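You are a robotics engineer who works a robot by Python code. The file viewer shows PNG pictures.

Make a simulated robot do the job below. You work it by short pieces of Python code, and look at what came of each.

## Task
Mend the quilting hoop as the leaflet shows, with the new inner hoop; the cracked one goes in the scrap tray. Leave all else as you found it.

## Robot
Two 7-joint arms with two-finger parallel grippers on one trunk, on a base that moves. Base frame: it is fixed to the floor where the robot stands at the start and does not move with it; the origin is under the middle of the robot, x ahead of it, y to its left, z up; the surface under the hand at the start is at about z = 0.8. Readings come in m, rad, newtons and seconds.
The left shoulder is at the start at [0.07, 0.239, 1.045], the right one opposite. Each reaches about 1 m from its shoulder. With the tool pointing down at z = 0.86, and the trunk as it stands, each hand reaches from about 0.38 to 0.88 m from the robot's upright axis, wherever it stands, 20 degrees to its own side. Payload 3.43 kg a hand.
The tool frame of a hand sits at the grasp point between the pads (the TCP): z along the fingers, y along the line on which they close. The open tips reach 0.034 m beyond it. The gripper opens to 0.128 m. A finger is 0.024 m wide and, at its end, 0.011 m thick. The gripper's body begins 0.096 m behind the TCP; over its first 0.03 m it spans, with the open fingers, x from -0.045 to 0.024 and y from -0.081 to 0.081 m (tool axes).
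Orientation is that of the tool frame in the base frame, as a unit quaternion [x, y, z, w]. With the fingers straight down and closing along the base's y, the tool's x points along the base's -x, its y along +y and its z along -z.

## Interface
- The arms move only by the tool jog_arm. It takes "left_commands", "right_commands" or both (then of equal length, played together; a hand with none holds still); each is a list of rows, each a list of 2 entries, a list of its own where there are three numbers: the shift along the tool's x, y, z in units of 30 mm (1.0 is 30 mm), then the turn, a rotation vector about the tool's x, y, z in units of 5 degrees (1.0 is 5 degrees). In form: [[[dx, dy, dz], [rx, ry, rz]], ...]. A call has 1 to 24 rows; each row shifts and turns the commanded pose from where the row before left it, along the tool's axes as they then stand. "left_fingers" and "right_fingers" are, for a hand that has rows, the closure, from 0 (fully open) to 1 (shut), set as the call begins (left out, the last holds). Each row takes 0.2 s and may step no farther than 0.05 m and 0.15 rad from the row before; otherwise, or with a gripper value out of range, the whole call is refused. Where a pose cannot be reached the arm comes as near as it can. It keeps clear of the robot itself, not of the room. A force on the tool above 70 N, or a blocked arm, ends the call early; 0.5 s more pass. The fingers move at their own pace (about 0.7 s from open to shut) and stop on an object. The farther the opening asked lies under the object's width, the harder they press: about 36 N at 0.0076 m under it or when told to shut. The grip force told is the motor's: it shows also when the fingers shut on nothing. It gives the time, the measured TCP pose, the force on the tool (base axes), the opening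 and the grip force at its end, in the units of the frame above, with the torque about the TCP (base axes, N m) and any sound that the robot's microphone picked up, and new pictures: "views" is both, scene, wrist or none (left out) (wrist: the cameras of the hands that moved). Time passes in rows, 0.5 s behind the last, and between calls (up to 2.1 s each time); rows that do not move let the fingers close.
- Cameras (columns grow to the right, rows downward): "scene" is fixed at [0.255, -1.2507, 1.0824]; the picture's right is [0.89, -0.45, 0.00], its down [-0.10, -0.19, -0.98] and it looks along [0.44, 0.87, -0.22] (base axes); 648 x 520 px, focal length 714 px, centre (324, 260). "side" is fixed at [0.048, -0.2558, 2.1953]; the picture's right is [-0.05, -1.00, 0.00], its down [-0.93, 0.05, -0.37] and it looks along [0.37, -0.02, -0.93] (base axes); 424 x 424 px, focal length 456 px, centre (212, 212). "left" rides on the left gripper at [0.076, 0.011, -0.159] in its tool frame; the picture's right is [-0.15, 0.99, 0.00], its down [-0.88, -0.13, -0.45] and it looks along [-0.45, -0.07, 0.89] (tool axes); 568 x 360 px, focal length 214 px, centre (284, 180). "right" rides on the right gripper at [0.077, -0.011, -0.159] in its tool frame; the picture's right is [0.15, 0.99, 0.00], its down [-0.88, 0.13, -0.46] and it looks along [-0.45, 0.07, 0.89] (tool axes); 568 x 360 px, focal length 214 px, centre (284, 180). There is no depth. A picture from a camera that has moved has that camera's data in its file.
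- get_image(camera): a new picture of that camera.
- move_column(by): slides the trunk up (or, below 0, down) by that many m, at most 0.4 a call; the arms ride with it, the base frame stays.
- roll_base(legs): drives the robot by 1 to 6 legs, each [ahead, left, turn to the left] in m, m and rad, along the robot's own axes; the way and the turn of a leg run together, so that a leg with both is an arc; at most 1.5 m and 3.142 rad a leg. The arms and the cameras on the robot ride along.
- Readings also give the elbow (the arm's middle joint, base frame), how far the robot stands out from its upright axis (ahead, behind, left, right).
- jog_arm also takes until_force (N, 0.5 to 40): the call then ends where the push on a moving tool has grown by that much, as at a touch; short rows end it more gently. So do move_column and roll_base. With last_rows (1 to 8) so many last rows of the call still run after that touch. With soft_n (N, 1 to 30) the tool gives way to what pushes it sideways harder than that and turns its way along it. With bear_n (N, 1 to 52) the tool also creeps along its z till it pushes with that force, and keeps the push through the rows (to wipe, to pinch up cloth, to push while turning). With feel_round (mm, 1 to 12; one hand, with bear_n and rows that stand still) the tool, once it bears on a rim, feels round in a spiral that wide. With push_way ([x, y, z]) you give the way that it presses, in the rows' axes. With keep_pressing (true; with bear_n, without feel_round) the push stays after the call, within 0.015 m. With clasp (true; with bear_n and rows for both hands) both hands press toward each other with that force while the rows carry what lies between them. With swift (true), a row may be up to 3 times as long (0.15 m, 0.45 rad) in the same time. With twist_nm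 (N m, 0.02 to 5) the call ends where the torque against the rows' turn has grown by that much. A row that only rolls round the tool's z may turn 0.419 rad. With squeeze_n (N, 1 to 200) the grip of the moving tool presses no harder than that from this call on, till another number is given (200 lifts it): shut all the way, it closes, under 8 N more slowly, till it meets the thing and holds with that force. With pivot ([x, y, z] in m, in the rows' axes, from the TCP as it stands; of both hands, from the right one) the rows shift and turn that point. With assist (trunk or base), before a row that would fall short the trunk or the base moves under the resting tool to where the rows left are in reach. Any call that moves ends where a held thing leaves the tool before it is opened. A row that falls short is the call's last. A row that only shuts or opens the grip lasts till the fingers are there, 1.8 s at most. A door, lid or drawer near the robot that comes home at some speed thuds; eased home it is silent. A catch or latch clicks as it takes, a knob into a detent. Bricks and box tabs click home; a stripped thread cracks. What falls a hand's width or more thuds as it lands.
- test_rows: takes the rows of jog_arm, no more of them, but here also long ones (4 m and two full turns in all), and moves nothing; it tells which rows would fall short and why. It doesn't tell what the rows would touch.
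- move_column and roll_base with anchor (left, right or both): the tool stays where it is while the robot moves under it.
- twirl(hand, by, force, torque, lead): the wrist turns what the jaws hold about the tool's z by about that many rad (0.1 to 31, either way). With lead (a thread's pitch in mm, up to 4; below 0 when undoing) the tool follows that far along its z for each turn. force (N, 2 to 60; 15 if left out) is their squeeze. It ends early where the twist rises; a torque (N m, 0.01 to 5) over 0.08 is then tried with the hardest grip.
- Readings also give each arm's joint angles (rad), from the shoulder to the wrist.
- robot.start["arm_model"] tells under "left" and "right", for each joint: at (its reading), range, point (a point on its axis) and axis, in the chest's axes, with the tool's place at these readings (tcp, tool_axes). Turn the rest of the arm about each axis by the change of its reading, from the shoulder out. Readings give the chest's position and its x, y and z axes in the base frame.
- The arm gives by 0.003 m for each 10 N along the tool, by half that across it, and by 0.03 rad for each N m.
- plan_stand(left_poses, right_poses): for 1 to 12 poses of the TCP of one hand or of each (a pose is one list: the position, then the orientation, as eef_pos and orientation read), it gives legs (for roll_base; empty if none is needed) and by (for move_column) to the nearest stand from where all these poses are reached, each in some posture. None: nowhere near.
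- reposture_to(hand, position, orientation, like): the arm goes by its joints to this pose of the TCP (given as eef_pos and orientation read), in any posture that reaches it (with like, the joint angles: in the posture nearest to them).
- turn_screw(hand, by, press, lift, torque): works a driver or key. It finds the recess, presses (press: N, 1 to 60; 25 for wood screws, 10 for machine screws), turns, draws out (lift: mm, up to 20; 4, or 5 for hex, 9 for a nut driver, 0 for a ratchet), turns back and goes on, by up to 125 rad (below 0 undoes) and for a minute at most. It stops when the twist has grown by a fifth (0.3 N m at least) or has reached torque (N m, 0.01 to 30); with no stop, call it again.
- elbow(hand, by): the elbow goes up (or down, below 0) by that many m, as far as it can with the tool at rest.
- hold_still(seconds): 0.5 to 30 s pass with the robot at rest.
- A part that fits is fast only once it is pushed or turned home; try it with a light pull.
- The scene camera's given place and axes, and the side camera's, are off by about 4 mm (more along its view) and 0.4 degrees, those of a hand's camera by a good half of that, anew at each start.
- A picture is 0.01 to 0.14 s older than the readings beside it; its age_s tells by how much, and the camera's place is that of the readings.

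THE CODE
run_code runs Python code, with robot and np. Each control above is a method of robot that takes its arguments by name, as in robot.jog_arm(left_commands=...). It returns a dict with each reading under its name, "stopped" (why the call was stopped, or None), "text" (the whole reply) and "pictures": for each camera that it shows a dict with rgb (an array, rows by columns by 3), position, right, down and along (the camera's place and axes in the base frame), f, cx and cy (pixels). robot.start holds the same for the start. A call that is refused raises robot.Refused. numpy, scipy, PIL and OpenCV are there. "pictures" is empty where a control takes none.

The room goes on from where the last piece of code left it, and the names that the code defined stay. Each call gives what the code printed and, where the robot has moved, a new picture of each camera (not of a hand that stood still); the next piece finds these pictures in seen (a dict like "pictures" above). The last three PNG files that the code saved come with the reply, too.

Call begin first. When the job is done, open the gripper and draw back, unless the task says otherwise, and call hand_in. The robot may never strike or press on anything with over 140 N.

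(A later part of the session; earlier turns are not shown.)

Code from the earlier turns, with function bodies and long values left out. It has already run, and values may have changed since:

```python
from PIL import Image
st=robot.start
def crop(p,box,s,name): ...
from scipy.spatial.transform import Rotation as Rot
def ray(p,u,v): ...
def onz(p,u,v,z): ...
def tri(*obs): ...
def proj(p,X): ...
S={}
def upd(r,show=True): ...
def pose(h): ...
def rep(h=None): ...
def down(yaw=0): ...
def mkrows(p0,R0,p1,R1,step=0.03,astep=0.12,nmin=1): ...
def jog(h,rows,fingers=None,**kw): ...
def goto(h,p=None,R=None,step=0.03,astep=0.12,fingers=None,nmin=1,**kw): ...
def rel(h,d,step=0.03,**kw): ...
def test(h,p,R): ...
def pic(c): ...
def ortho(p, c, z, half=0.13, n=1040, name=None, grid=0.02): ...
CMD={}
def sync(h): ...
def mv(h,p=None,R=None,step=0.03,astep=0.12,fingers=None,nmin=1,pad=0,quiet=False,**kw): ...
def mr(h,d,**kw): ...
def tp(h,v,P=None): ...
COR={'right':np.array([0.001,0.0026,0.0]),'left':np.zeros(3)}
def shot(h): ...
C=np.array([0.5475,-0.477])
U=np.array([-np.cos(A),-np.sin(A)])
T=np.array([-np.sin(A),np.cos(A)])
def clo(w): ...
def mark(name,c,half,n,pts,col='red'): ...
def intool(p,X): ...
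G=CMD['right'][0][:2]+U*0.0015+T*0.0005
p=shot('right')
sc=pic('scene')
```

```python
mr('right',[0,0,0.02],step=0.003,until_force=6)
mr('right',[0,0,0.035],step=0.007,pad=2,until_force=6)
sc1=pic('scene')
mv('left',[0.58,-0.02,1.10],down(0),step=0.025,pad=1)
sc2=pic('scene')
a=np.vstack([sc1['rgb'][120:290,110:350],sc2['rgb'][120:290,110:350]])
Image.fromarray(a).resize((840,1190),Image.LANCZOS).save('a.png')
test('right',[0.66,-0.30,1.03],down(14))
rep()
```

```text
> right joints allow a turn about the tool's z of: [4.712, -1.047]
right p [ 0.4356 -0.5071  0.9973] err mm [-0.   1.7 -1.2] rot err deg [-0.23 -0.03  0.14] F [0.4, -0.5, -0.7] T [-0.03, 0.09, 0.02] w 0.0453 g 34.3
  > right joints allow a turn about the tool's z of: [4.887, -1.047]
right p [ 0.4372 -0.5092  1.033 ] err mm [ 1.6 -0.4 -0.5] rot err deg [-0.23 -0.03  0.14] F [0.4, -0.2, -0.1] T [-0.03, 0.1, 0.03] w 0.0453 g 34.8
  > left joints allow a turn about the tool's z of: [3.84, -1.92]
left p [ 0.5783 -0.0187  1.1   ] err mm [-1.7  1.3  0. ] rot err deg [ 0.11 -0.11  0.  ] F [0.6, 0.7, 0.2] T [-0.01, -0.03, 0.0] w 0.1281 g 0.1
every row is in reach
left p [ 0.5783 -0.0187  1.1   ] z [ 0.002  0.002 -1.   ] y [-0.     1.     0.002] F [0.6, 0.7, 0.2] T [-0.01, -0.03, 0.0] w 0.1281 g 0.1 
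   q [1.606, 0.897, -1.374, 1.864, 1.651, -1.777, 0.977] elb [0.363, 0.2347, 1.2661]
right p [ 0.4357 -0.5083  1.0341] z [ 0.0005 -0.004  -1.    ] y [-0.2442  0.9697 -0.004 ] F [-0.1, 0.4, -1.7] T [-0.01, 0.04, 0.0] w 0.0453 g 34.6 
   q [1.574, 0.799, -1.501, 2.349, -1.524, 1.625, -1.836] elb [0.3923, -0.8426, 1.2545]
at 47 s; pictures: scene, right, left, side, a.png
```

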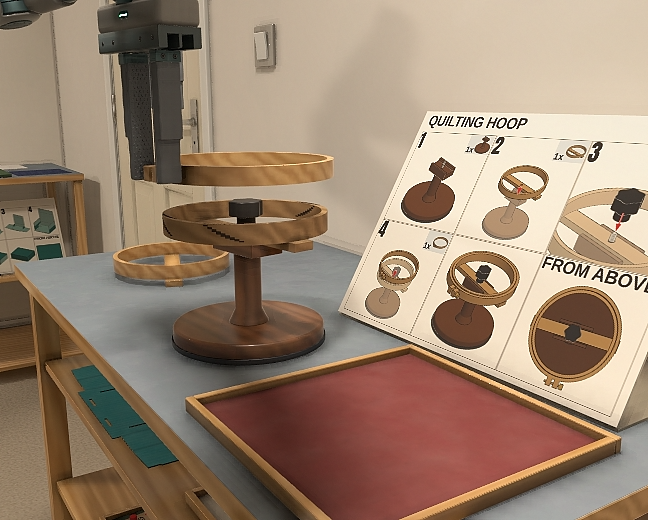

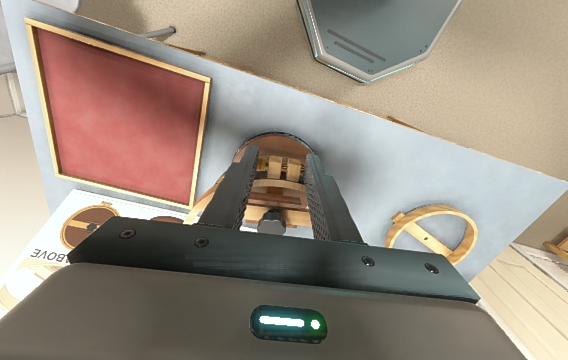

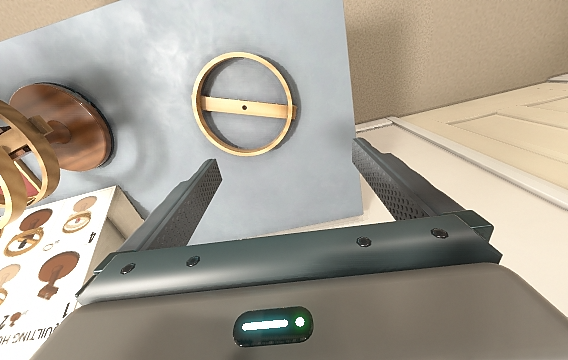

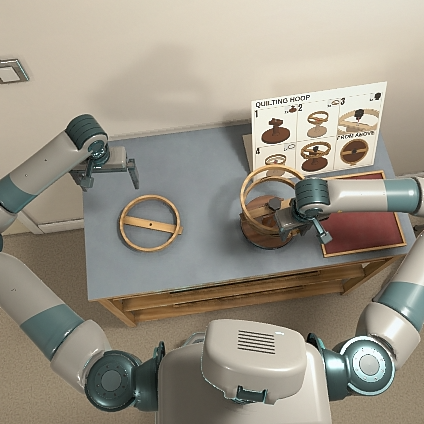

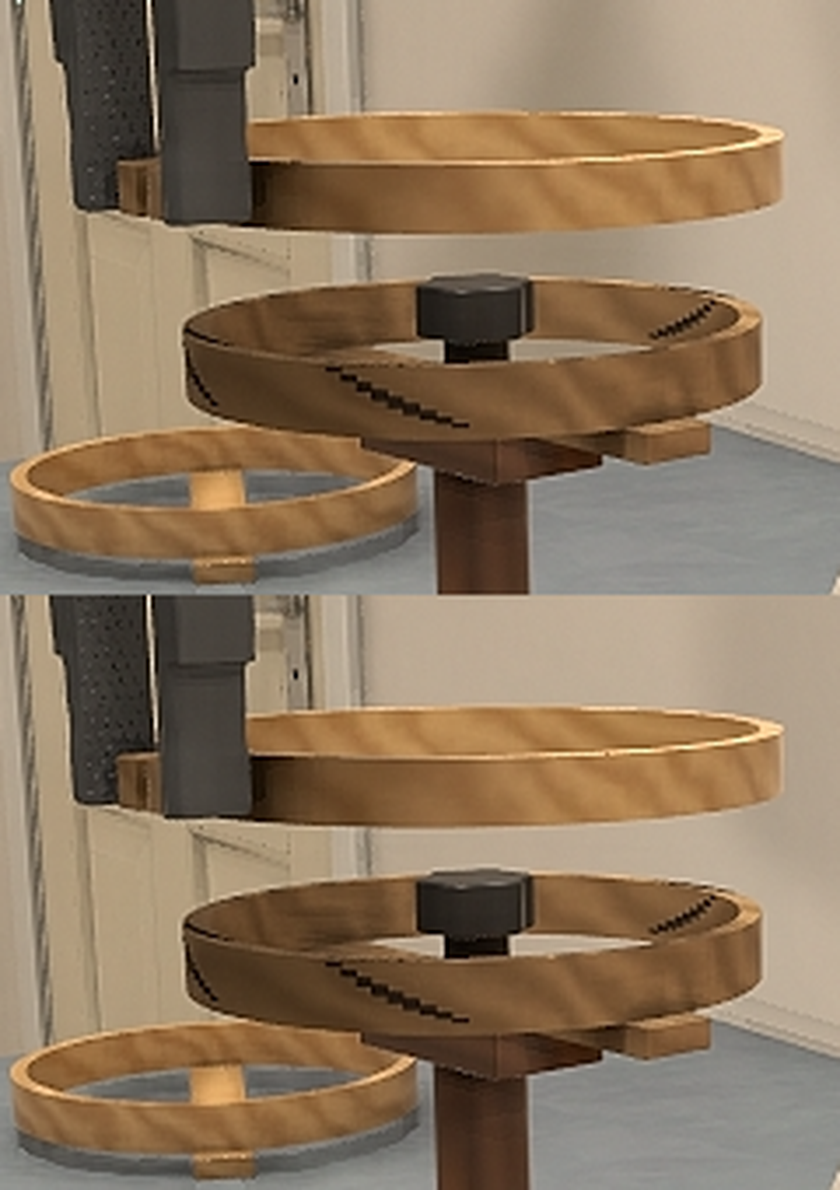

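```python
mv('right',[0.50,-0.29,1.03],step=0.015)
mv('right',[0.66,-0.29,1.0],step=0.015)
mv('right',[0.66,-0.29,0.86],step=0.015,pad=1)
rep('right')
sc=pic('scene');crop(sc,(110,130,420,330),4,'a.png')
```

```text
> right joints allow a turn about the tool's z of: [4.712, -1.222]
right p [ 0.4993 -0.2869  1.0298] err mm [-0.7  3.1 -0.2] rot err deg [-0.06 -0.47  0.01] F [-1.0, -0.2, -0.9] T [-0.04, 0.09, 0.0] w 0.0453 g 34.7
  > right joints allow a turn about the tool's z of: [5.236, -0.698]
right p [ 0.6602 -0.2883  1.0011] err mm [0.2 1.7 1.1] rot err deg [-0.31 -0.27  0.14] F [-0.8, 0.3, 0.2] T [-0.02, 0.07, 0.01] w 0.0453 g 34.7
  > right joints allow a turn about the tool's z of: [5.76, -0.698]
right p [ 0.6623 -0.2902  0.8626] err mm [ 2.3 -0.2  2.6] rot err deg [-0.31 -0.27  0.02] F [-0.9, 0.7, -0.8] T [-0.01, 0.05, -0.04] w 0.0453 g 34.2
right p [ 0.6623 -0.2902  0.8626] z [ 0.0047 -0.0055 -1.    ] y [-0.2423  0.9702 -0.0064] F [-0.9, 0.7, -0.8] T [-0.01, 0.05, -0.04] w 0.0453 g 34.2 
   q [1.363, 0.127, -1.635, 1.258, -1.751, 1.422, -2.236] elb [0.487, -0.5809, 1.1567]
at 57 s; pictures: scene, right, side, a.png
```

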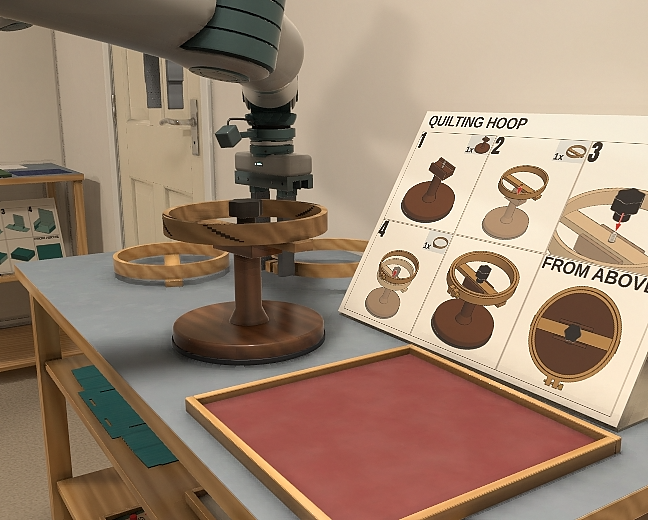

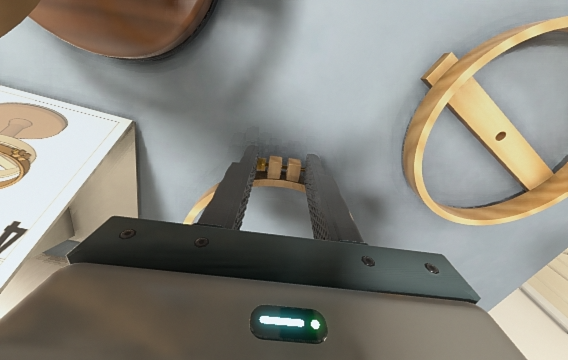

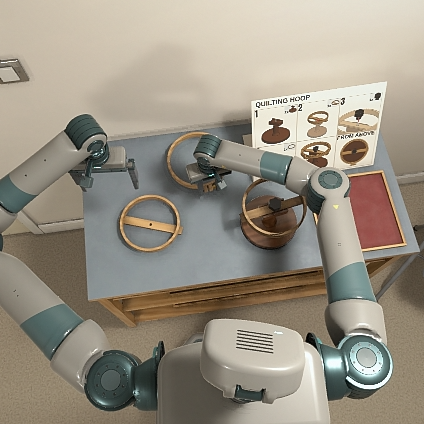

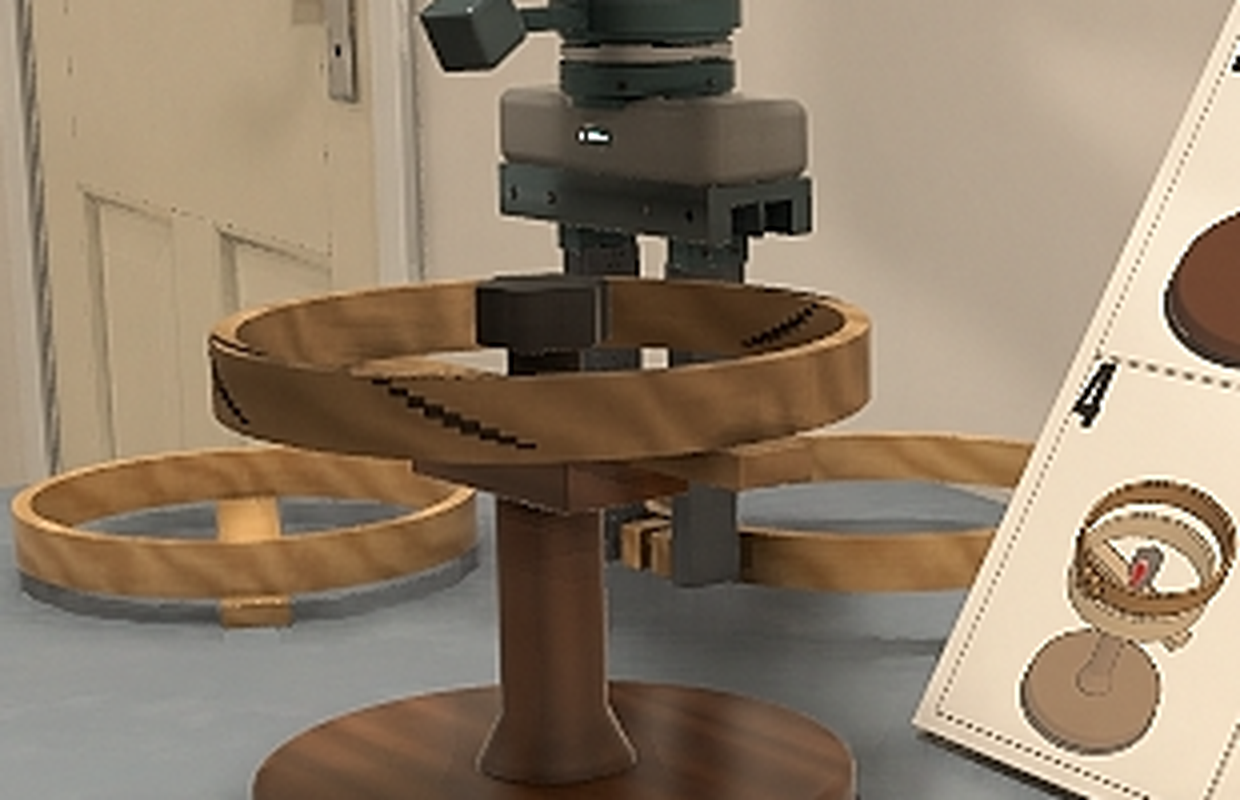

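```python
mv('right',[0.66,-0.29,0.845],step=0.005,until_force=4)
mv('right',[0.66,-0.29,0.827],step=0.001,until_force=3.5)
r=upd(robot.hold_still(seconds=1));rep('right')
sc=pic('scene');crop(sc,(230,220,380,310),7,'a.png')
```

```text
> right joints allow a turn about the tool's z of: [5.76, -0.698]
right p [ 0.6619 -0.2895  0.8464] err mm [1.9 0.5 1.4] rot err deg [-0.31 -0.27  0.02] F [-0.9, 0.2, -0.8] T [-0.03, 0.07, 0.01] w 0.0453 g 34.2
STOPPED: stopped in row 15 (right hand): the force on the tool changed by as much as was asked; the commanded pose now lies on the row's line, as far along as the tool got
  > right joints allow a turn about the tool's z of: [5.76, -0.698]
  > stopped in row 15 (right hand): the force on the tool changed by as much as was asked; the commanded pose now lies on the row's line, as far along as the tool got
right p [ 0.662  -0.2907  0.8361] err mm [ 2.  -0.7  9.1] rot err deg [-0.19 -0.37  0.14] F [-0.5, -0.2, 0.6] T [0.07, 0.05, 0.04] w 0.0453 g 35.0
right p [ 0.6621 -0.2908  0.8361] z [ 0.0064 -0.0032 -1.    ] y [-0.2442  0.9697 -0.0047] F [-0.2, 0.7, 0.3] T [0.01, 0.08, 0.0] w 0.0453 g 34.4 
   q [1.33, 0.119, -1.651, 1.225, -1.772, 1.386, -2.251] elb [0.4845, -0.5798, 1.1448]
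at 62 s; pictures: scene, right, side, a.png
```

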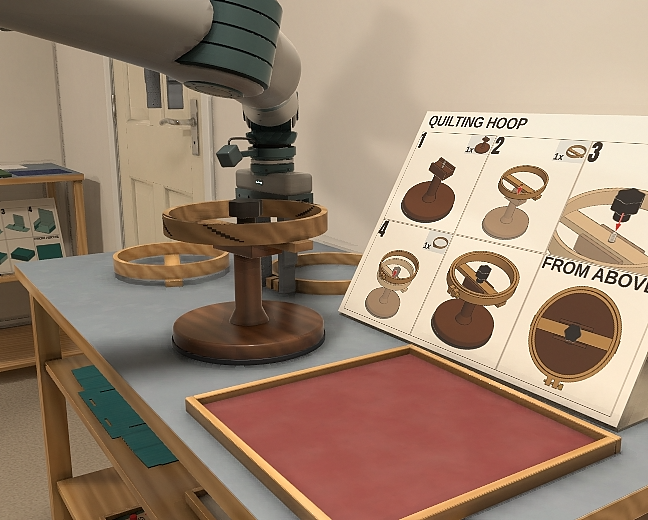

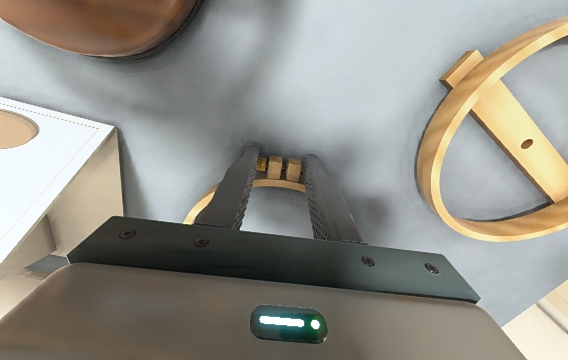

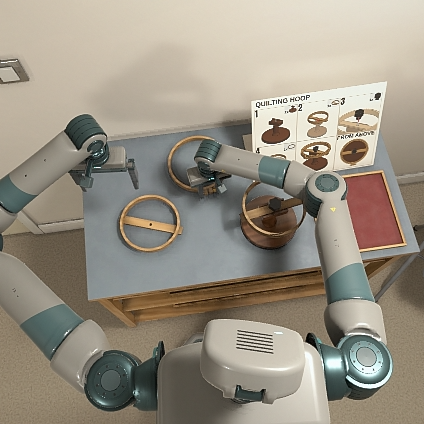

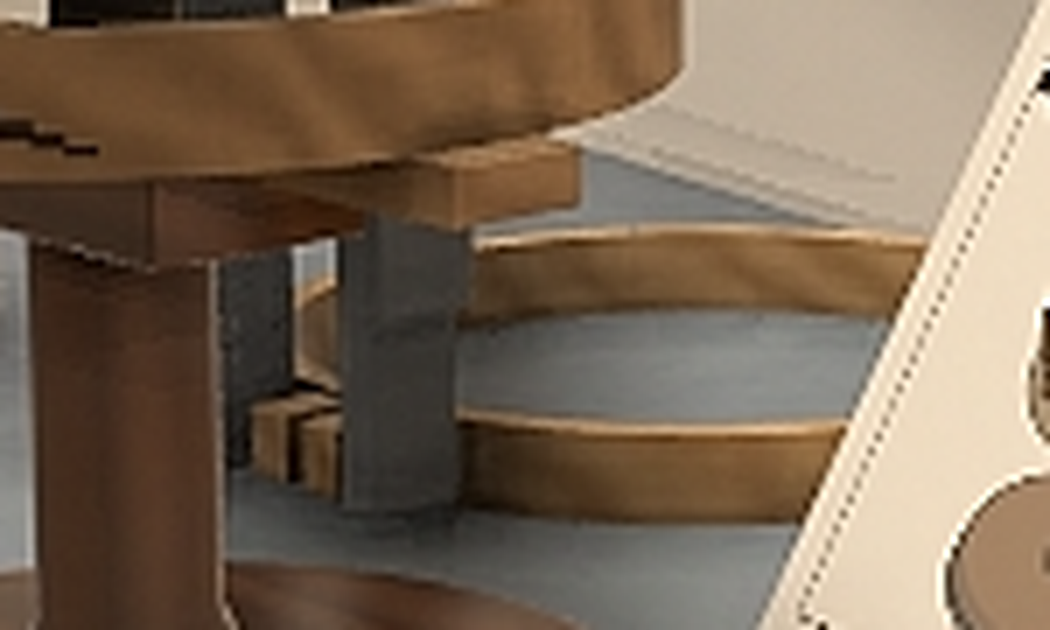

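```python
PARK=pose('right');PARK_pic=shot('right')
mv('right',fingers=clo(0.075),pad=3)
PARK_open=shot('right')
mr('right',[0,0,0.04],step=0.008,until_force=5)
mv('right',[0.66,-0.29,1.06],down(14),step=0.025)
mv('right',[0.50,-0.50,1.08],down(0),step=0.03)
mv('right',[0.48,-0.78,1.08],down(-20),step=0.03)
rep('right')
test('left',[0.5475,-0.477,1.04],down(0))
test('left',[0.5475,-0.477,1.04],down(-76))
```

```text
> right joints allow a turn about the tool's z of: [5.76, -0.698]
right p [ 0.6615 -0.2907  0.8359] err mm [-0.5  0.  -0.2] rot err deg [-0.01  0.11 -0.  ] F [-0.5, -0.5, -0.3] T [0.03, 0.01, 0.02] w 0.0751 g 0.1
  > right joints allow a turn about the tool's z of: [5.585, -0.698]
right p [ 0.6611 -0.289   0.8764] err mm [-0.9  1.7  0.3] rot err deg [0. 0. 0.] F [0.5, -0.2, 0.4] T [0.01, 0.01, 0.04] w 0.0751 g 0.0
  > right joints allow a turn about the tool's z of: [5.236, -0.698]
right p [ 0.6587 -0.2895  1.0607] err mm [-1.3  0.5  0.7] rot err deg [-0.01  0.11  0.14] F [-0.3, -0.3, 0.9] T [0.03, 0.01, 0.02] w 0.0751 g 0.1
  > right joints allow a turn about the tool's z of: [4.712, -1.222]
right p [ 0.4999 -0.5002  1.0808] err mm [-0.1 -0.2  0.8] rot err deg [ 0.   -0.11 -0.11] F [0.5, 0.6, -0.2] T [-0.02, 0.01, 0.03] w 0.0751 g 0.0
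  > right joints allow a turn about the tool's z of: [5.061, -0.873]
right p [ 0.4763 -0.7812  1.0795] err mm [-3.7 -1.2 -0.5] rot err deg [ 0.    0.   -0.15] F [-0.5, 0.6, -0.2] T [-0.02, 0.0, 0.01] w 0.0751 g 0.0
right p [ 0.4763 -0.7812  1.0795] z [ 0.  0. -1.] y [0.3445 0.9388 0.    ] F [-0.5, 0.6, -0.2] T [-0.02, 0.0, 0.01] w 0.0751 g 0.0 
   q [1.611, 1.344, -1.412, 2.033, -1.475, 1.74, -2.094] elb [0.1942, -0.9705, 1.2577]
every row is in reach
every row is in reach
at 73 s; pictures: scene, right, side
```

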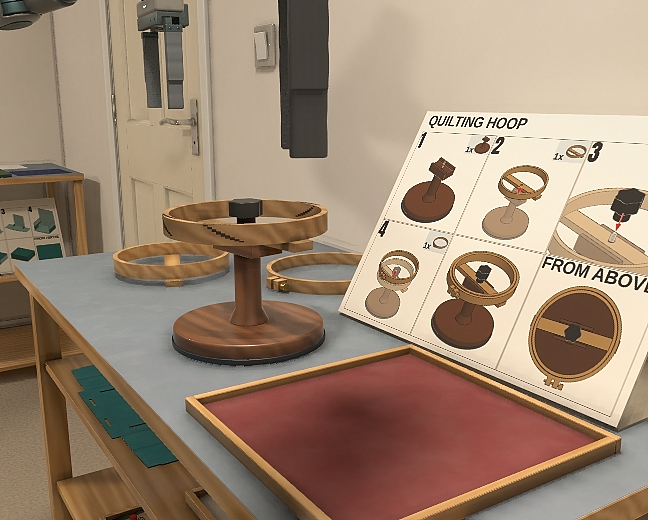

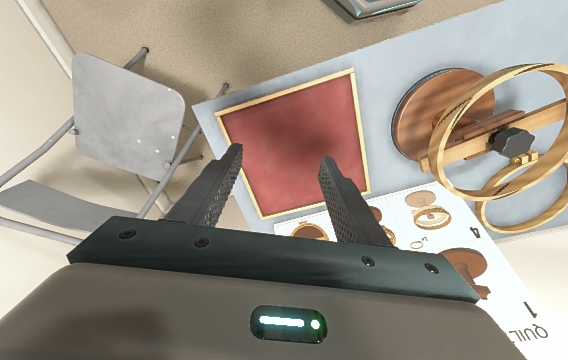

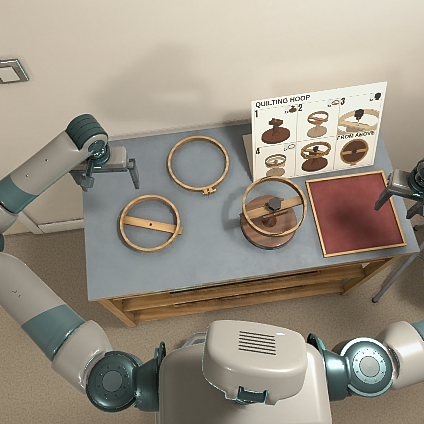

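```python
mv('left',[0.5475,-0.477,1.06],down(0),step=0.03,pad=1)
rep('left')
CL=[]
for yaw in [0,-90,-180,0,60]:
    mv('left',[0.5475,-0.477,1.015],down(yaw),pad=2)
    CL.append(shot('left'))
ims=[ortho(p,[0.5475,-0.477],0.968,half=0.04,n=400) for p in CL]
ims.append(np.zeros_like(ims[0]))
for im in ims: im[200,::4]=(255,0,0);im[::4,200]=(255,0,0)
Image.fromarray(np.vstack([np.hstack(ims[:3]),np.hstack(ims[3:])])).save('a.png')
rep('left')
```

```text
> left joints allow a turn about the tool's z of: [4.363, -1.396]
left p [ 0.5474 -0.4756  1.0589] err mm [-0.1  1.4 -1.1] rot err deg [ 0.11 -0.11  0.  ] F [-0.9, 0.5, -0.1] T [0.0, 0.05, 0.03] w 0.1281 g 0.0
left p [ 0.5474 -0.4756  1.0589] z [ 0.002  0.002 -1.   ] y [-0.     1.     0.002] F [-0.9, 0.5, -0.1] T [0.0, 0.05, 0.03] w 0.1281 g 0.0 
   q [1.595, -0.066, -1.461, 1.459, 1.576, -1.681, 1.525] elb [0.4952, -0.1408, 1.2573]
  > left joints allow a turn about the tool's z of: [4.363, -1.571]
left p [ 0.5483 -0.474   1.0147] err mm [ 0.8  3.  -0.3] rot err deg [ 0.11 -0.11  0.  ] F [0.5, -0.7, -0.2] T [-0.02, -0.02, 0.02] w 0.1281 g 0.0
  > left joints allow a turn about the tool's z of: [2.793, -3.142]
left p [ 0.547  -0.4749  1.0142] err mm [-0.5  2.1 -0.8] rot err deg [ 0.24 -0.08 -0.  ] F [0.0, -0.1, -0.5] T [0.03, -0.01, -0.01] w 0.1281 g 0.0
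  > left joints allow a turn about the tool's z of: [1.222, -4.712]
left p [ 0.5465 -0.4752  1.014 ] err mm [-1.   1.8 -1. ] rot err deg [ 0.46 -0.11  0.11] F [1.0, -0.1, 0.7] T [-0.01, 0.0, 0.0] w 0.1281 g 0.1
  > left joints allow a turn about the tool's z of: [4.014, -1.92]
  > left joints allow a turn about the tool's z of: [4.363, -1.571]
left p [ 0.5455 -0.4764  1.0151] err mm [-2.   0.6  0.1] rot err deg [ 0.46  0.   -0.23] F [-0.4, -0.2, -0.4] T [-0.01, -0.01, 0.02] w 0.1281 g 0.1
  > left joints allow a turn about the tool's z of: [5.411, -0.524]
left p [ 0.547  -0.4748  1.0151] err mm [-0.5  2.2  0.1] rot err deg [ 0.41 -0.03  0.16] F [0.0, -0.2, 0.4] T [0.02, 0.0, -0.01] w 0.1281 g 0.1
left p [ 0.547  -0.4748  1.0151] z [ 0.0005  0.0072 -1.    ] y [-0.8674  0.4976  0.0032] F [0.0, -0.2, 0.4] T [0.02, 0.0, -0.01] w 0.1281 g 0.1 
   q [1.543, -0.066, -1.504, 1.466, 1.532, -1.641, 2.578] elb [0.4959, -0.1409, 1.233]
at 94 s; pictures: scene, left, side, a.png
```

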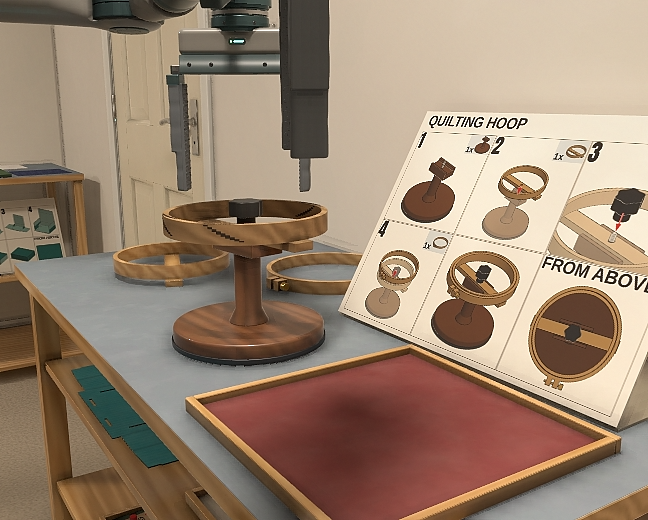

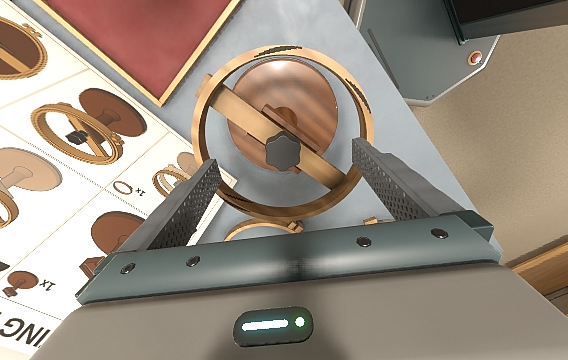

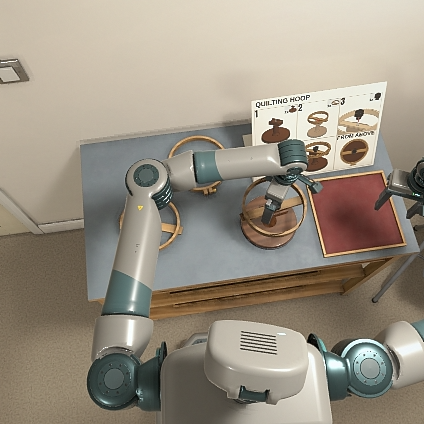

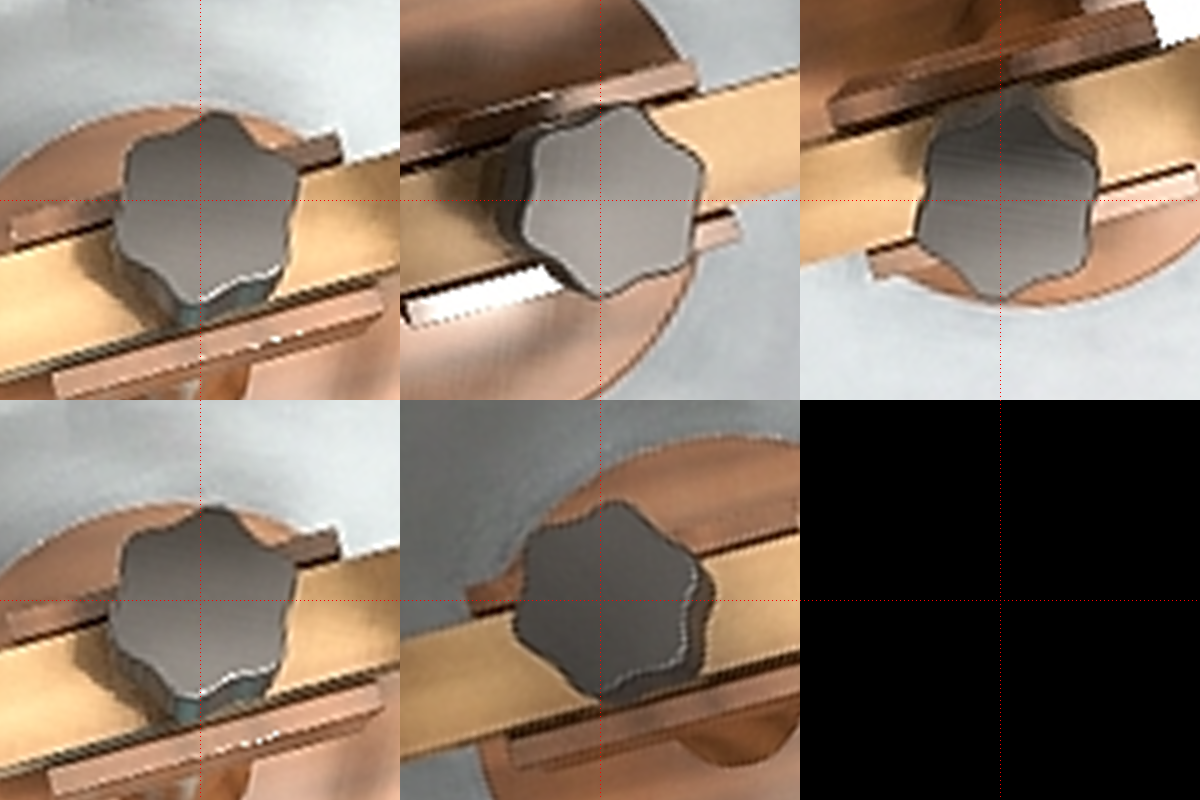

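```python
TL=Rot.from_rotvec(np.radians([-0.3,0.08,0]))
def dl(y): return TL*down(y)
K=np.array([0.5475,-0.4800])
mv('left',[K[0],K[1],1.015],dl(-60),fingers=clo(0.052))
mv('left',[K[0],K[1],1.015],dl(-187.7),pad=1)
mv('left',[K[0],K[1],0.981],step=0.005,until_force=5,pad=1)
p=shot('left');KN_open=p
ortho(p,[0.547,-0.478],0.968,half=0.05,n=700,name='a.png',grid=0.01)
mark('a.png',[0.547,-0.478],0.05,700,[tp('left',(0,y,0.013)) for y in(-.026,0,.026)])
sc=pic('scene');crop(sc,(150,150,350,290),5,'b.png')
```

```text
> left joints allow a turn about the tool's z of: [3.316, -2.618]
left p [ 0.5468 -0.4797  1.014 ] err mm [-0.7  0.3 -1. ] rot err deg [0.36 0.02 0.25] F [-0.3, 0.7, -0.2] T [0.0, -0.02, 0.0] w 0.052 g 0.0
  > left joints allow a turn about the tool's z of: [1.222, -4.712]
left p [ 0.5462 -0.479   1.0141] err mm [-1.3  1.  -0.9] rot err deg [ 0.16 -0.42 -0.09] F [0.4, 0.0, 0.1] T [0.0, 0.01, 0.02] w 0.052 g 0.1
  > left joints allow a turn about the tool's z of: [1.222, -4.887]
left p [ 0.545  -0.4778  0.9817] err mm [-2.5  2.2  0.7] rot err deg [ 0.06 -0.29 -0.1 ] F [0.2, -0.3, 0.8] T [-0.01, -0.03, -0.01] w 0.052 g 0.1
at 104 s; pictures: scene, left, side, a.png, b.png
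```

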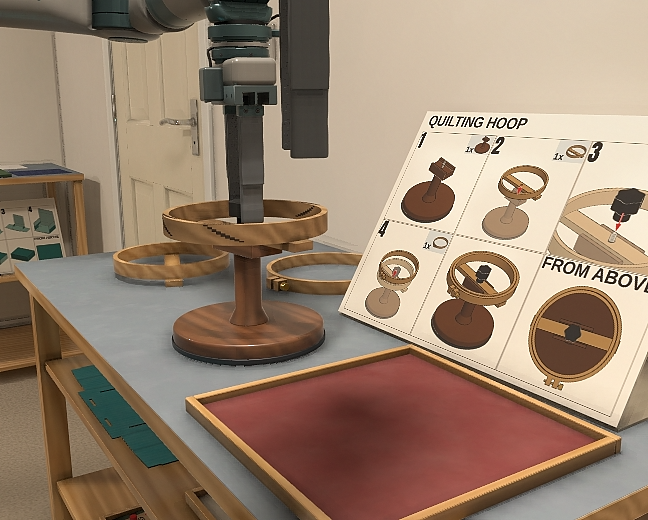

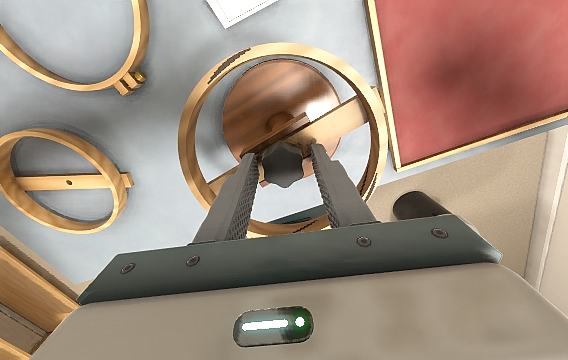

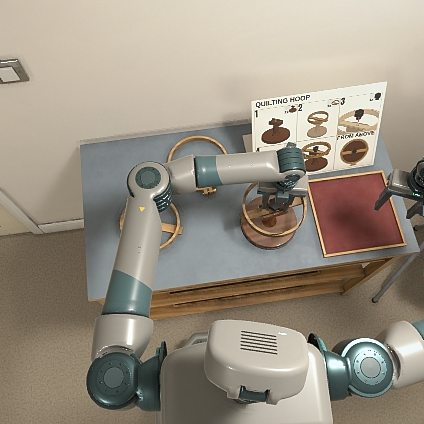

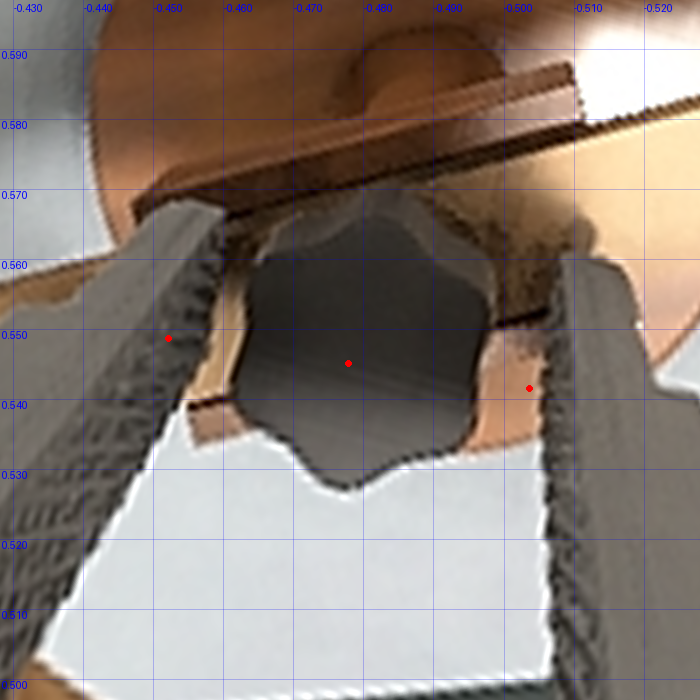

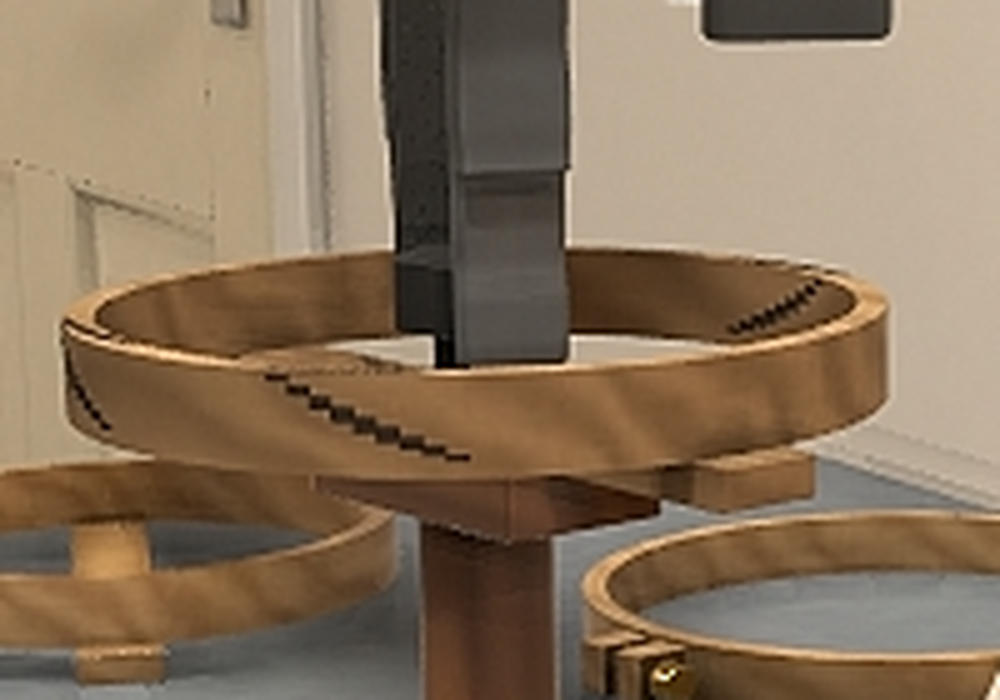

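```python
r=robot.get_image(camera='left');print(r['text'])
def mount(h):
    p=st['pictures'][h];P=np.array(st[h+'_eef_pos']);R=Rot.from_quat(st[h+'_orientation'])
    return {k:(R.inv().apply(np.array(p[k])-P) if k=='position' else R.inv().apply(p[k])) for k in('position','right','down','along')}
print(mount('left'),mount('right'))
for q in CL+[KN_open]:
    P,R=q['tcp'];print(R.inv().apply(q['position']-P),R.inv().apply(q['along']))
```

```text
taken
{'position': array([ 0.0759,  0.0103, -0.1581]), 'right': array([-0.1466,  0.9892,  0.0005]), 'down': array([-0.8803, -0.1302, -0.4563]), 'along': array([-0.4512, -0.0674,  0.8898])} {'position': array([ 0.0756, -0.0123, -0.1582]), 'right': array([ 0.1465,  0.9892, -0.0028]), 'down': array([-0.8796,  0.1291, -0.4579]), 'along': array([-0.4526,  0.0696,  0.8891])}
[ 0.0777  0.0098 -0.1602] [-0.449  -0.0672  0.8911]
[ 0.0746  0.0107 -0.1619] [-0.4491 -0.0636  0.8912]
[ 0.0756  0.0123 -0.1596] [-0.4506 -0.0662  0.8903]
[ 0.0761  0.0118 -0.1609] [-0.4502 -0.0665  0.8905]
[ 0.0785  0.0099 -0.1594] [-0.4532 -0.0679  0.8888]
[ 0.0777  0.0138 -0.159 ] [-0.4506 -0.067   0.8903]
at 104 s; pictures: none, as the robot has not moved
```

```python
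def nominal(h):
    s=1 if h=='left' else -1
    rt=np.array([-0.1466*s,0.9892,0]);al=np.array([-0.4505,-0.0668*s,0.8903]);al/=np.linalg.norm(al);rt-=al*(al@rt);rt/=np.linalg.norm(rt)
    return dict(position=np.array([0.0763,0.0113*s,-0.159])+COR[h],right=rt,along=al,down=np.cross(al,rt))
def at(p,P=None):
    P,R=P or p['cmd'];m=nominal(p['h']);q=dict(p)
    q['position']=P+R.apply(m['position'])
    for k in('right','down','along'):q[k]=R.apply(m[k])
    return q
ims=[ortho(at(p),p['cmd'][0],0.968,half=0.03,n=400) for p in CL+[KN_open]]
for im in ims: im[200,::4]=(255,0,0);im[::4,200]=(255,0,0)
Image.fromarray(np.vstack([np.hstack(ims[:3]),np.hstack(ims[3:])])).save('a.png')
```

```text
at 104 s; pictures: a.png
```

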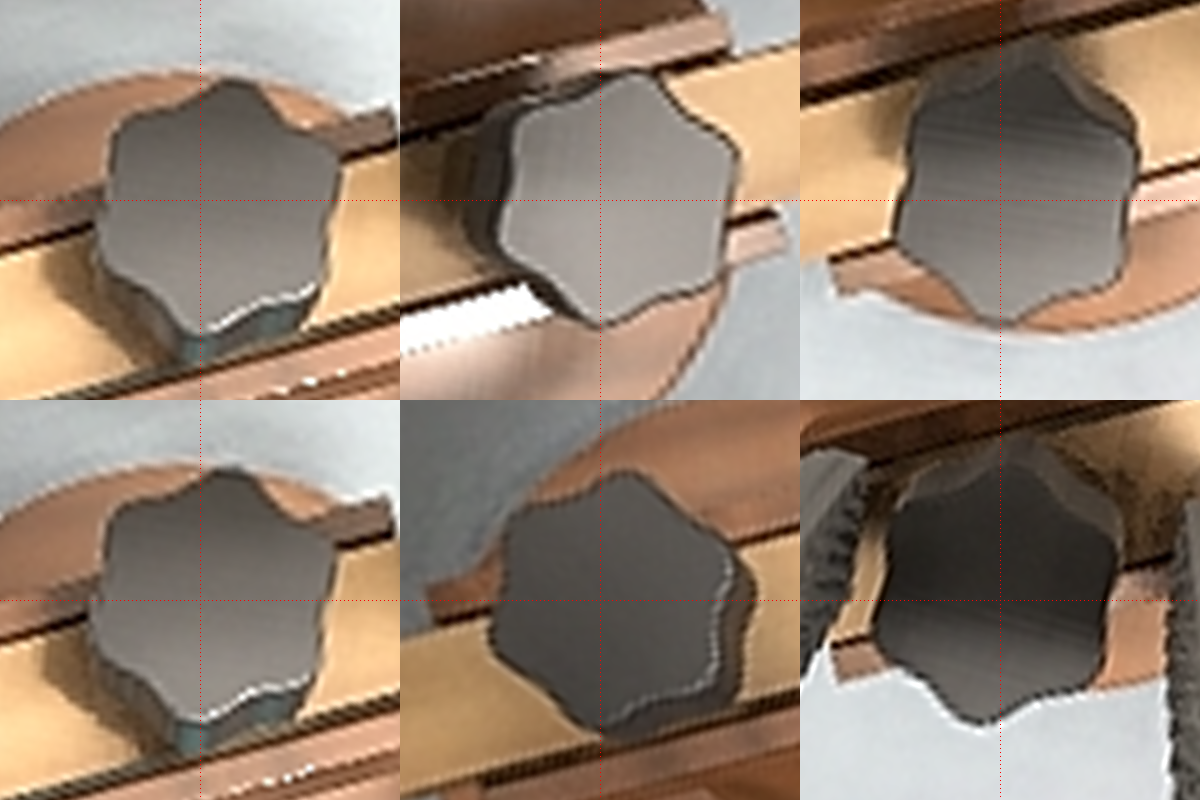

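```python
K=K+[0.0008,0.0004]
mv('left',[K[0],K[1],0.981],pad=1)
mv('left',fingers=1.0,pad=5,squeeze_n=10)
mv('left',fingers=1.0,pad=3,squeeze_n=200)
KN_grip0=shot('left');sc0=pic('scene')
yaw=-187.7
for i in range(3):
    yaw+=10
    r=mv('left',None,dl(yaw),astep=0.04,twist_nm=1.2)
    if r['stopped']:break
sc=pic('scene')
a=np.hstack([sc0['rgb'][180:380,140:350],sc['rgb'][180:380,140:350]])
Image.fromarray(a).resize((1260,600),Image.LANCZOS).save('a.png')
```

```text
> left joints allow a turn about the tool's z of: [1.222, -4.887]
left p [ 0.5459 -0.4779  0.9822] err mm [-2.4  1.7  1.2] rot err deg [ 0.05 -0.41 -0.09] F [-0.2, 0.2, -0.3] T [0.05, -0.01, 0.02] w 0.052 g 0.1
  > left joints allow a turn about the tool's z of: [1.222, -4.887]
left p [ 0.5467 -0.4782  0.9809] err mm [-1.6  1.4 -0.1] rot err deg [ 0.29 -0.19  0.02] F [-1.3, 1.1, 0.6] T [0.05, 0.03, 0.0] w 0.0357 g 7.1
  > left joints allow a turn about the tool's z of: [1.222, -4.887]
left p [ 0.5468 -0.4781  0.9809] err mm [-1.5  1.5 -0.1] rot err deg [ 0.19 -0.07  0.02] F [-2.0, 1.4, 0.2] T [-0.06, -0.02, 0.01] w 0.0351 g 34.8
  > left joints allow a turn about the tool's z of: [1.396, -4.712]
left p [ 0.5468 -0.4781  0.9809] err mm [-1.5  1.5 -0.1] rot err deg [ 0.41  0.04 -0.35] F [-0.9, 3.2, 0.3] T [-0.02, -0.05, -0.07] w 0.0351 g 35.2
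  > left joints allow a turn about the tool's z of: [1.571, -4.538]
left p [ 0.5468 -0.478   0.9809] err mm [-1.5  1.6 -0.1] rot err deg [ 0.29  0.03 -0.13] F [-1.4, 3.4, 0.4] T [-0.04, -0.06, -0.07] w 0.0351 g 34.3
  > left joints allow a turn about the tool's z of: [1.745, -4.363]
left p [ 0.5468 -0.478   0.9809] err mm [-1.5  1.6 -0.1] rot err deg [ 0.26  0.14 -0.27] F [-1.7, 3.0, -0.3] T [-0.02, -0.01, -0.04] w 0.0351 g 34.9
at 113 s; pictures: scene, left, side, a.png
```

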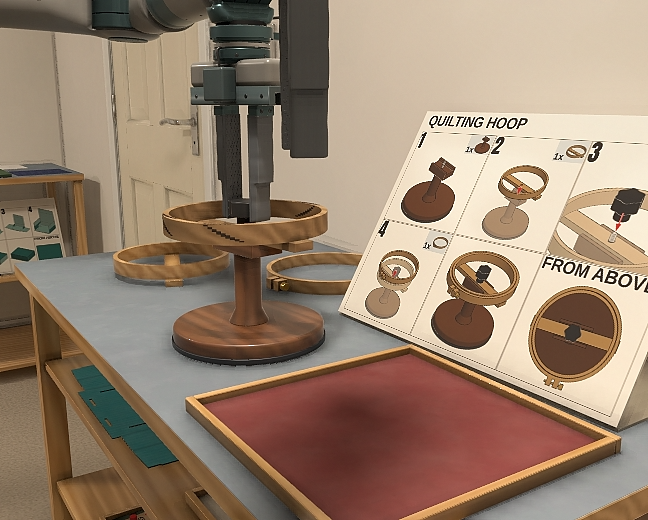

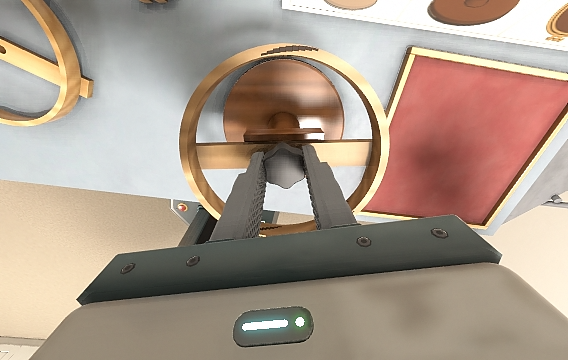

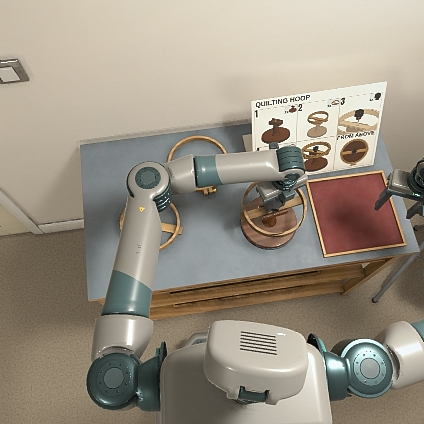

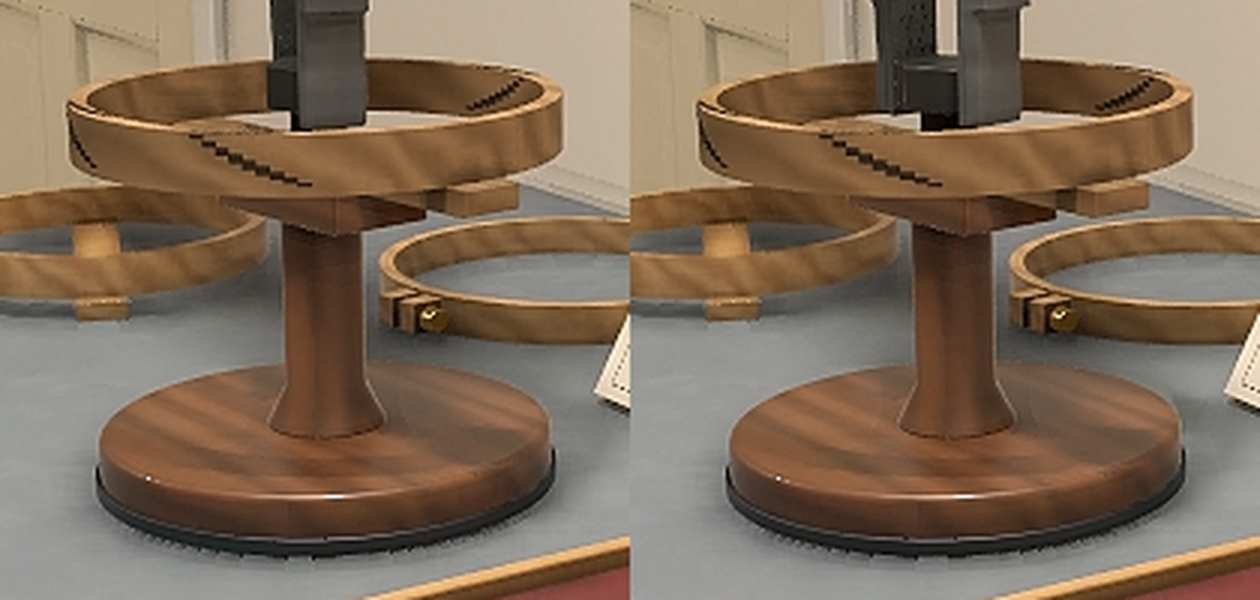

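```python
K=K+[-0.0002,0.0004]
z=0.981
import io,contextlib
def quiet(f,*a,**k):
    b=io.StringIO()
    with contextlib.redirect_stdout(b): r=f(*a,**k)
    for l in b.getvalue().split('\n'):
        if l and 'joints allow' not in l: print(l)
    return r
_jog=jog
def jog(*a,**k): return quiet(_jog,*a,**k)
turned=30
for d in (70,70,70):
    yaw+=d;z+=0.001*d/360;turned+=d
    r=mv('left',[K[0],K[1],z],dl(yaw),astep=0.14,pad=4)
    if r['stopped']:break
print(yaw,z,turned)
sc=pic('scene')
a=np.hstack([sc0['rgb'][180:260,190:300],sc['rgb'][180:260,190:300]])
Image.fromarray(a).resize((1320,480),Image.LANCZOS).save('a.png')
```

```text
left p [ 0.5465 -0.4778  0.9811] err mm [-1.6  1.4 -0.1] rot err deg [ 0.13  0.08 -0.19] F [-3.3, 3.1, 1.2] T [0.0, 0.14, -0.03] w 0.0351 g 35.2
left p [ 0.5463 -0.4779  0.9814] err mm [-1.8  1.3  0. ] rot err deg [-0.02  0.09 -0.25] F [-2.8, 4.2, 1.0] T [-0.13, -0.01, 0.0] w 0.0351 g 35.0
left p [ 0.5454 -0.4792  0.9812] err mm [-2.7 -0.  -0.4] rot err deg [ 0.14 -0.28  0.16] F [-3.9, 6.2, 2.8] T [0.0, -0.05, -0.01] w 0.0351 g 35.0
52.30000000000001 0.9815833333333335 240
at 121 s; pictures: scene, left, side, a.png
```

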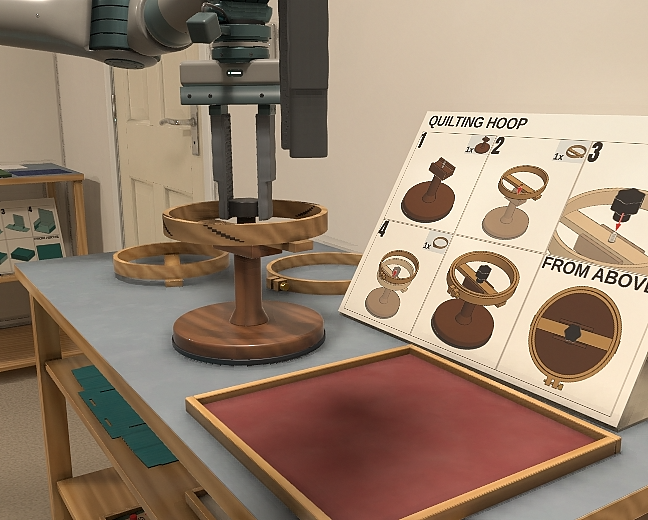

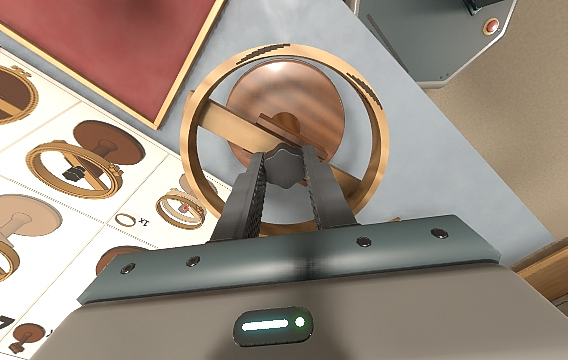

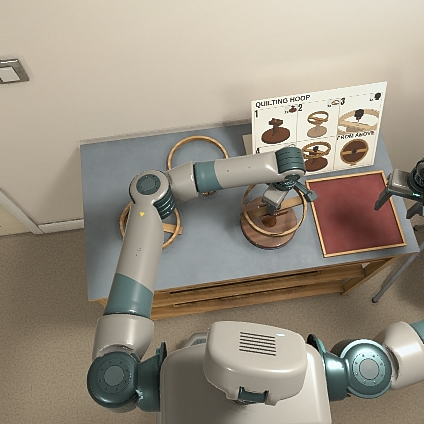

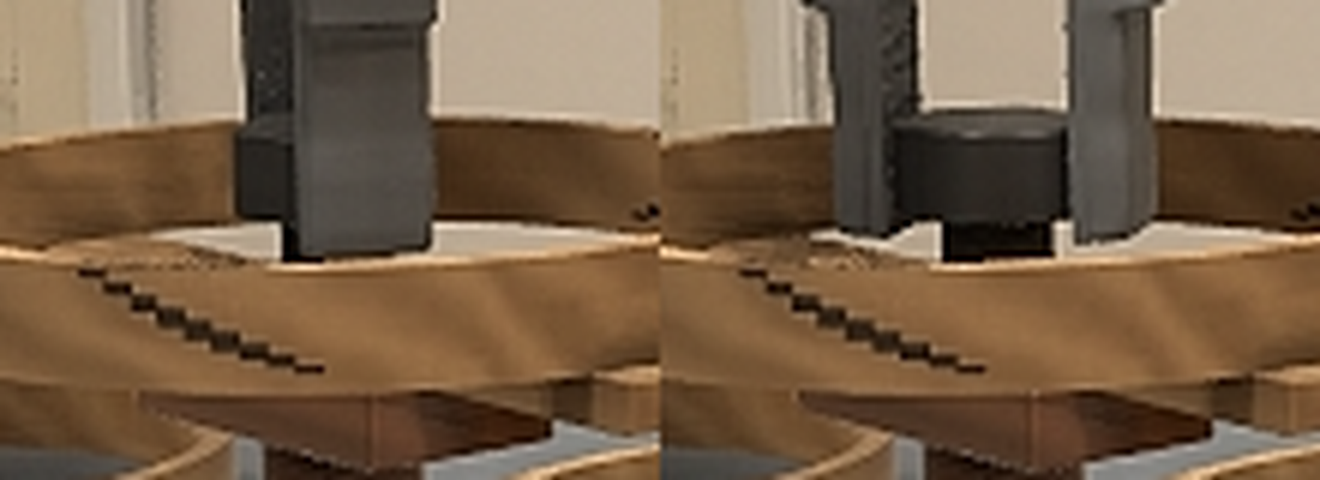

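```python
K=K+[-0.0004,0.0007];z+=0.0005
def meanF(h,s=1.0):
    upd(robot.hold_still(seconds=s));return np.array(S[h+'_force']),np.array(S[h+'_ft_torque'])
mv('left',[K[0],K[1],z],pad=1,quiet=True);print('rest',meanF('left'))
def pulltest(dz=0.0015):
    mr('left',[0,0,dz],step=0.001,pad=5,quiet=True);F=np.array(S['left_force']);print('pull',F);return F[2]
def stroke(lead=0.0015):
    global yaw,z,turned
    mv('left',[K[0],K[1],z],fingers=clo(0.048),pad=3,quiet=True)
    yaw-=240;mv('left',None,dl(yaw),astep=0.3,pad=1,quiet=True)
    mv('left',fingers=1.0,pad=4,quiet=True,squeeze_n=15)
    print('grip',S['left_gripper_width'],S['left_force'])
    for d in(120,120):
        yaw+=d;z+=lead*d/360;turned+=d
        r=mv('left',[K[0],K[1],z],dl(yaw),astep=0.14,pad=5,twist_nm=0.6)
        if r['stopped']:return False
    return True
pulltest()
stroke();pulltest();print(turned,z)
sc=pic('scene')
a=np.hstack([sc0['rgb'][180:260,190:300],sc['rgb'][180:260,190:300]])
Image.fromarray(a).resize((1320,480),Image.LANCZOS).save('a.png')
```

```text
rest (array([-3. ,  0.9,  0.6]), array([-0.02, -0.03, -0.04]))
pull [-2.9 -0.6 -2.4]
  > left hand out of reach, approached as far as the arm can: row 4 (row 4: the arm would meet the robot's body; short by 0.0 m and 0.209 rad)
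grip 0.0358 [-3.1, -0.6, 0.0]
  > left hand out of reach, approached as far as the arm can: row 1 (row 1: the arm would meet the robot's body; short by 0.0 m and 0.14 rad)
left p [ 0.5462 -0.4771  0.9806] err mm [-1.5  1.4 -2. ] rot err deg [  0.38   0.51 176.5 ] F [-2.7, -0.6, -0.1] T [-0.06, -0.06, 0.06] w 0.0358 g 13.4
  > left hand out of reach, approached as far as the arm can: row 1 (row 1: the arm would meet the robot's body; short by 0.0 m and 0.14 rad)
left p [ 0.5462 -0.4771  0.9806] err mm [-1.5  1.4 -2.5] rot err deg [ 0.31  0.07 56.66] F [-2.5, -0.3, 0.3] T [-0.07, -0.1, 0.01] w 0.0358 g 13.7
pull [-3.4 -1.  -5.1]
480 0.9830833333333333
at 132 s; pictures: scene, left, side, a.png
```

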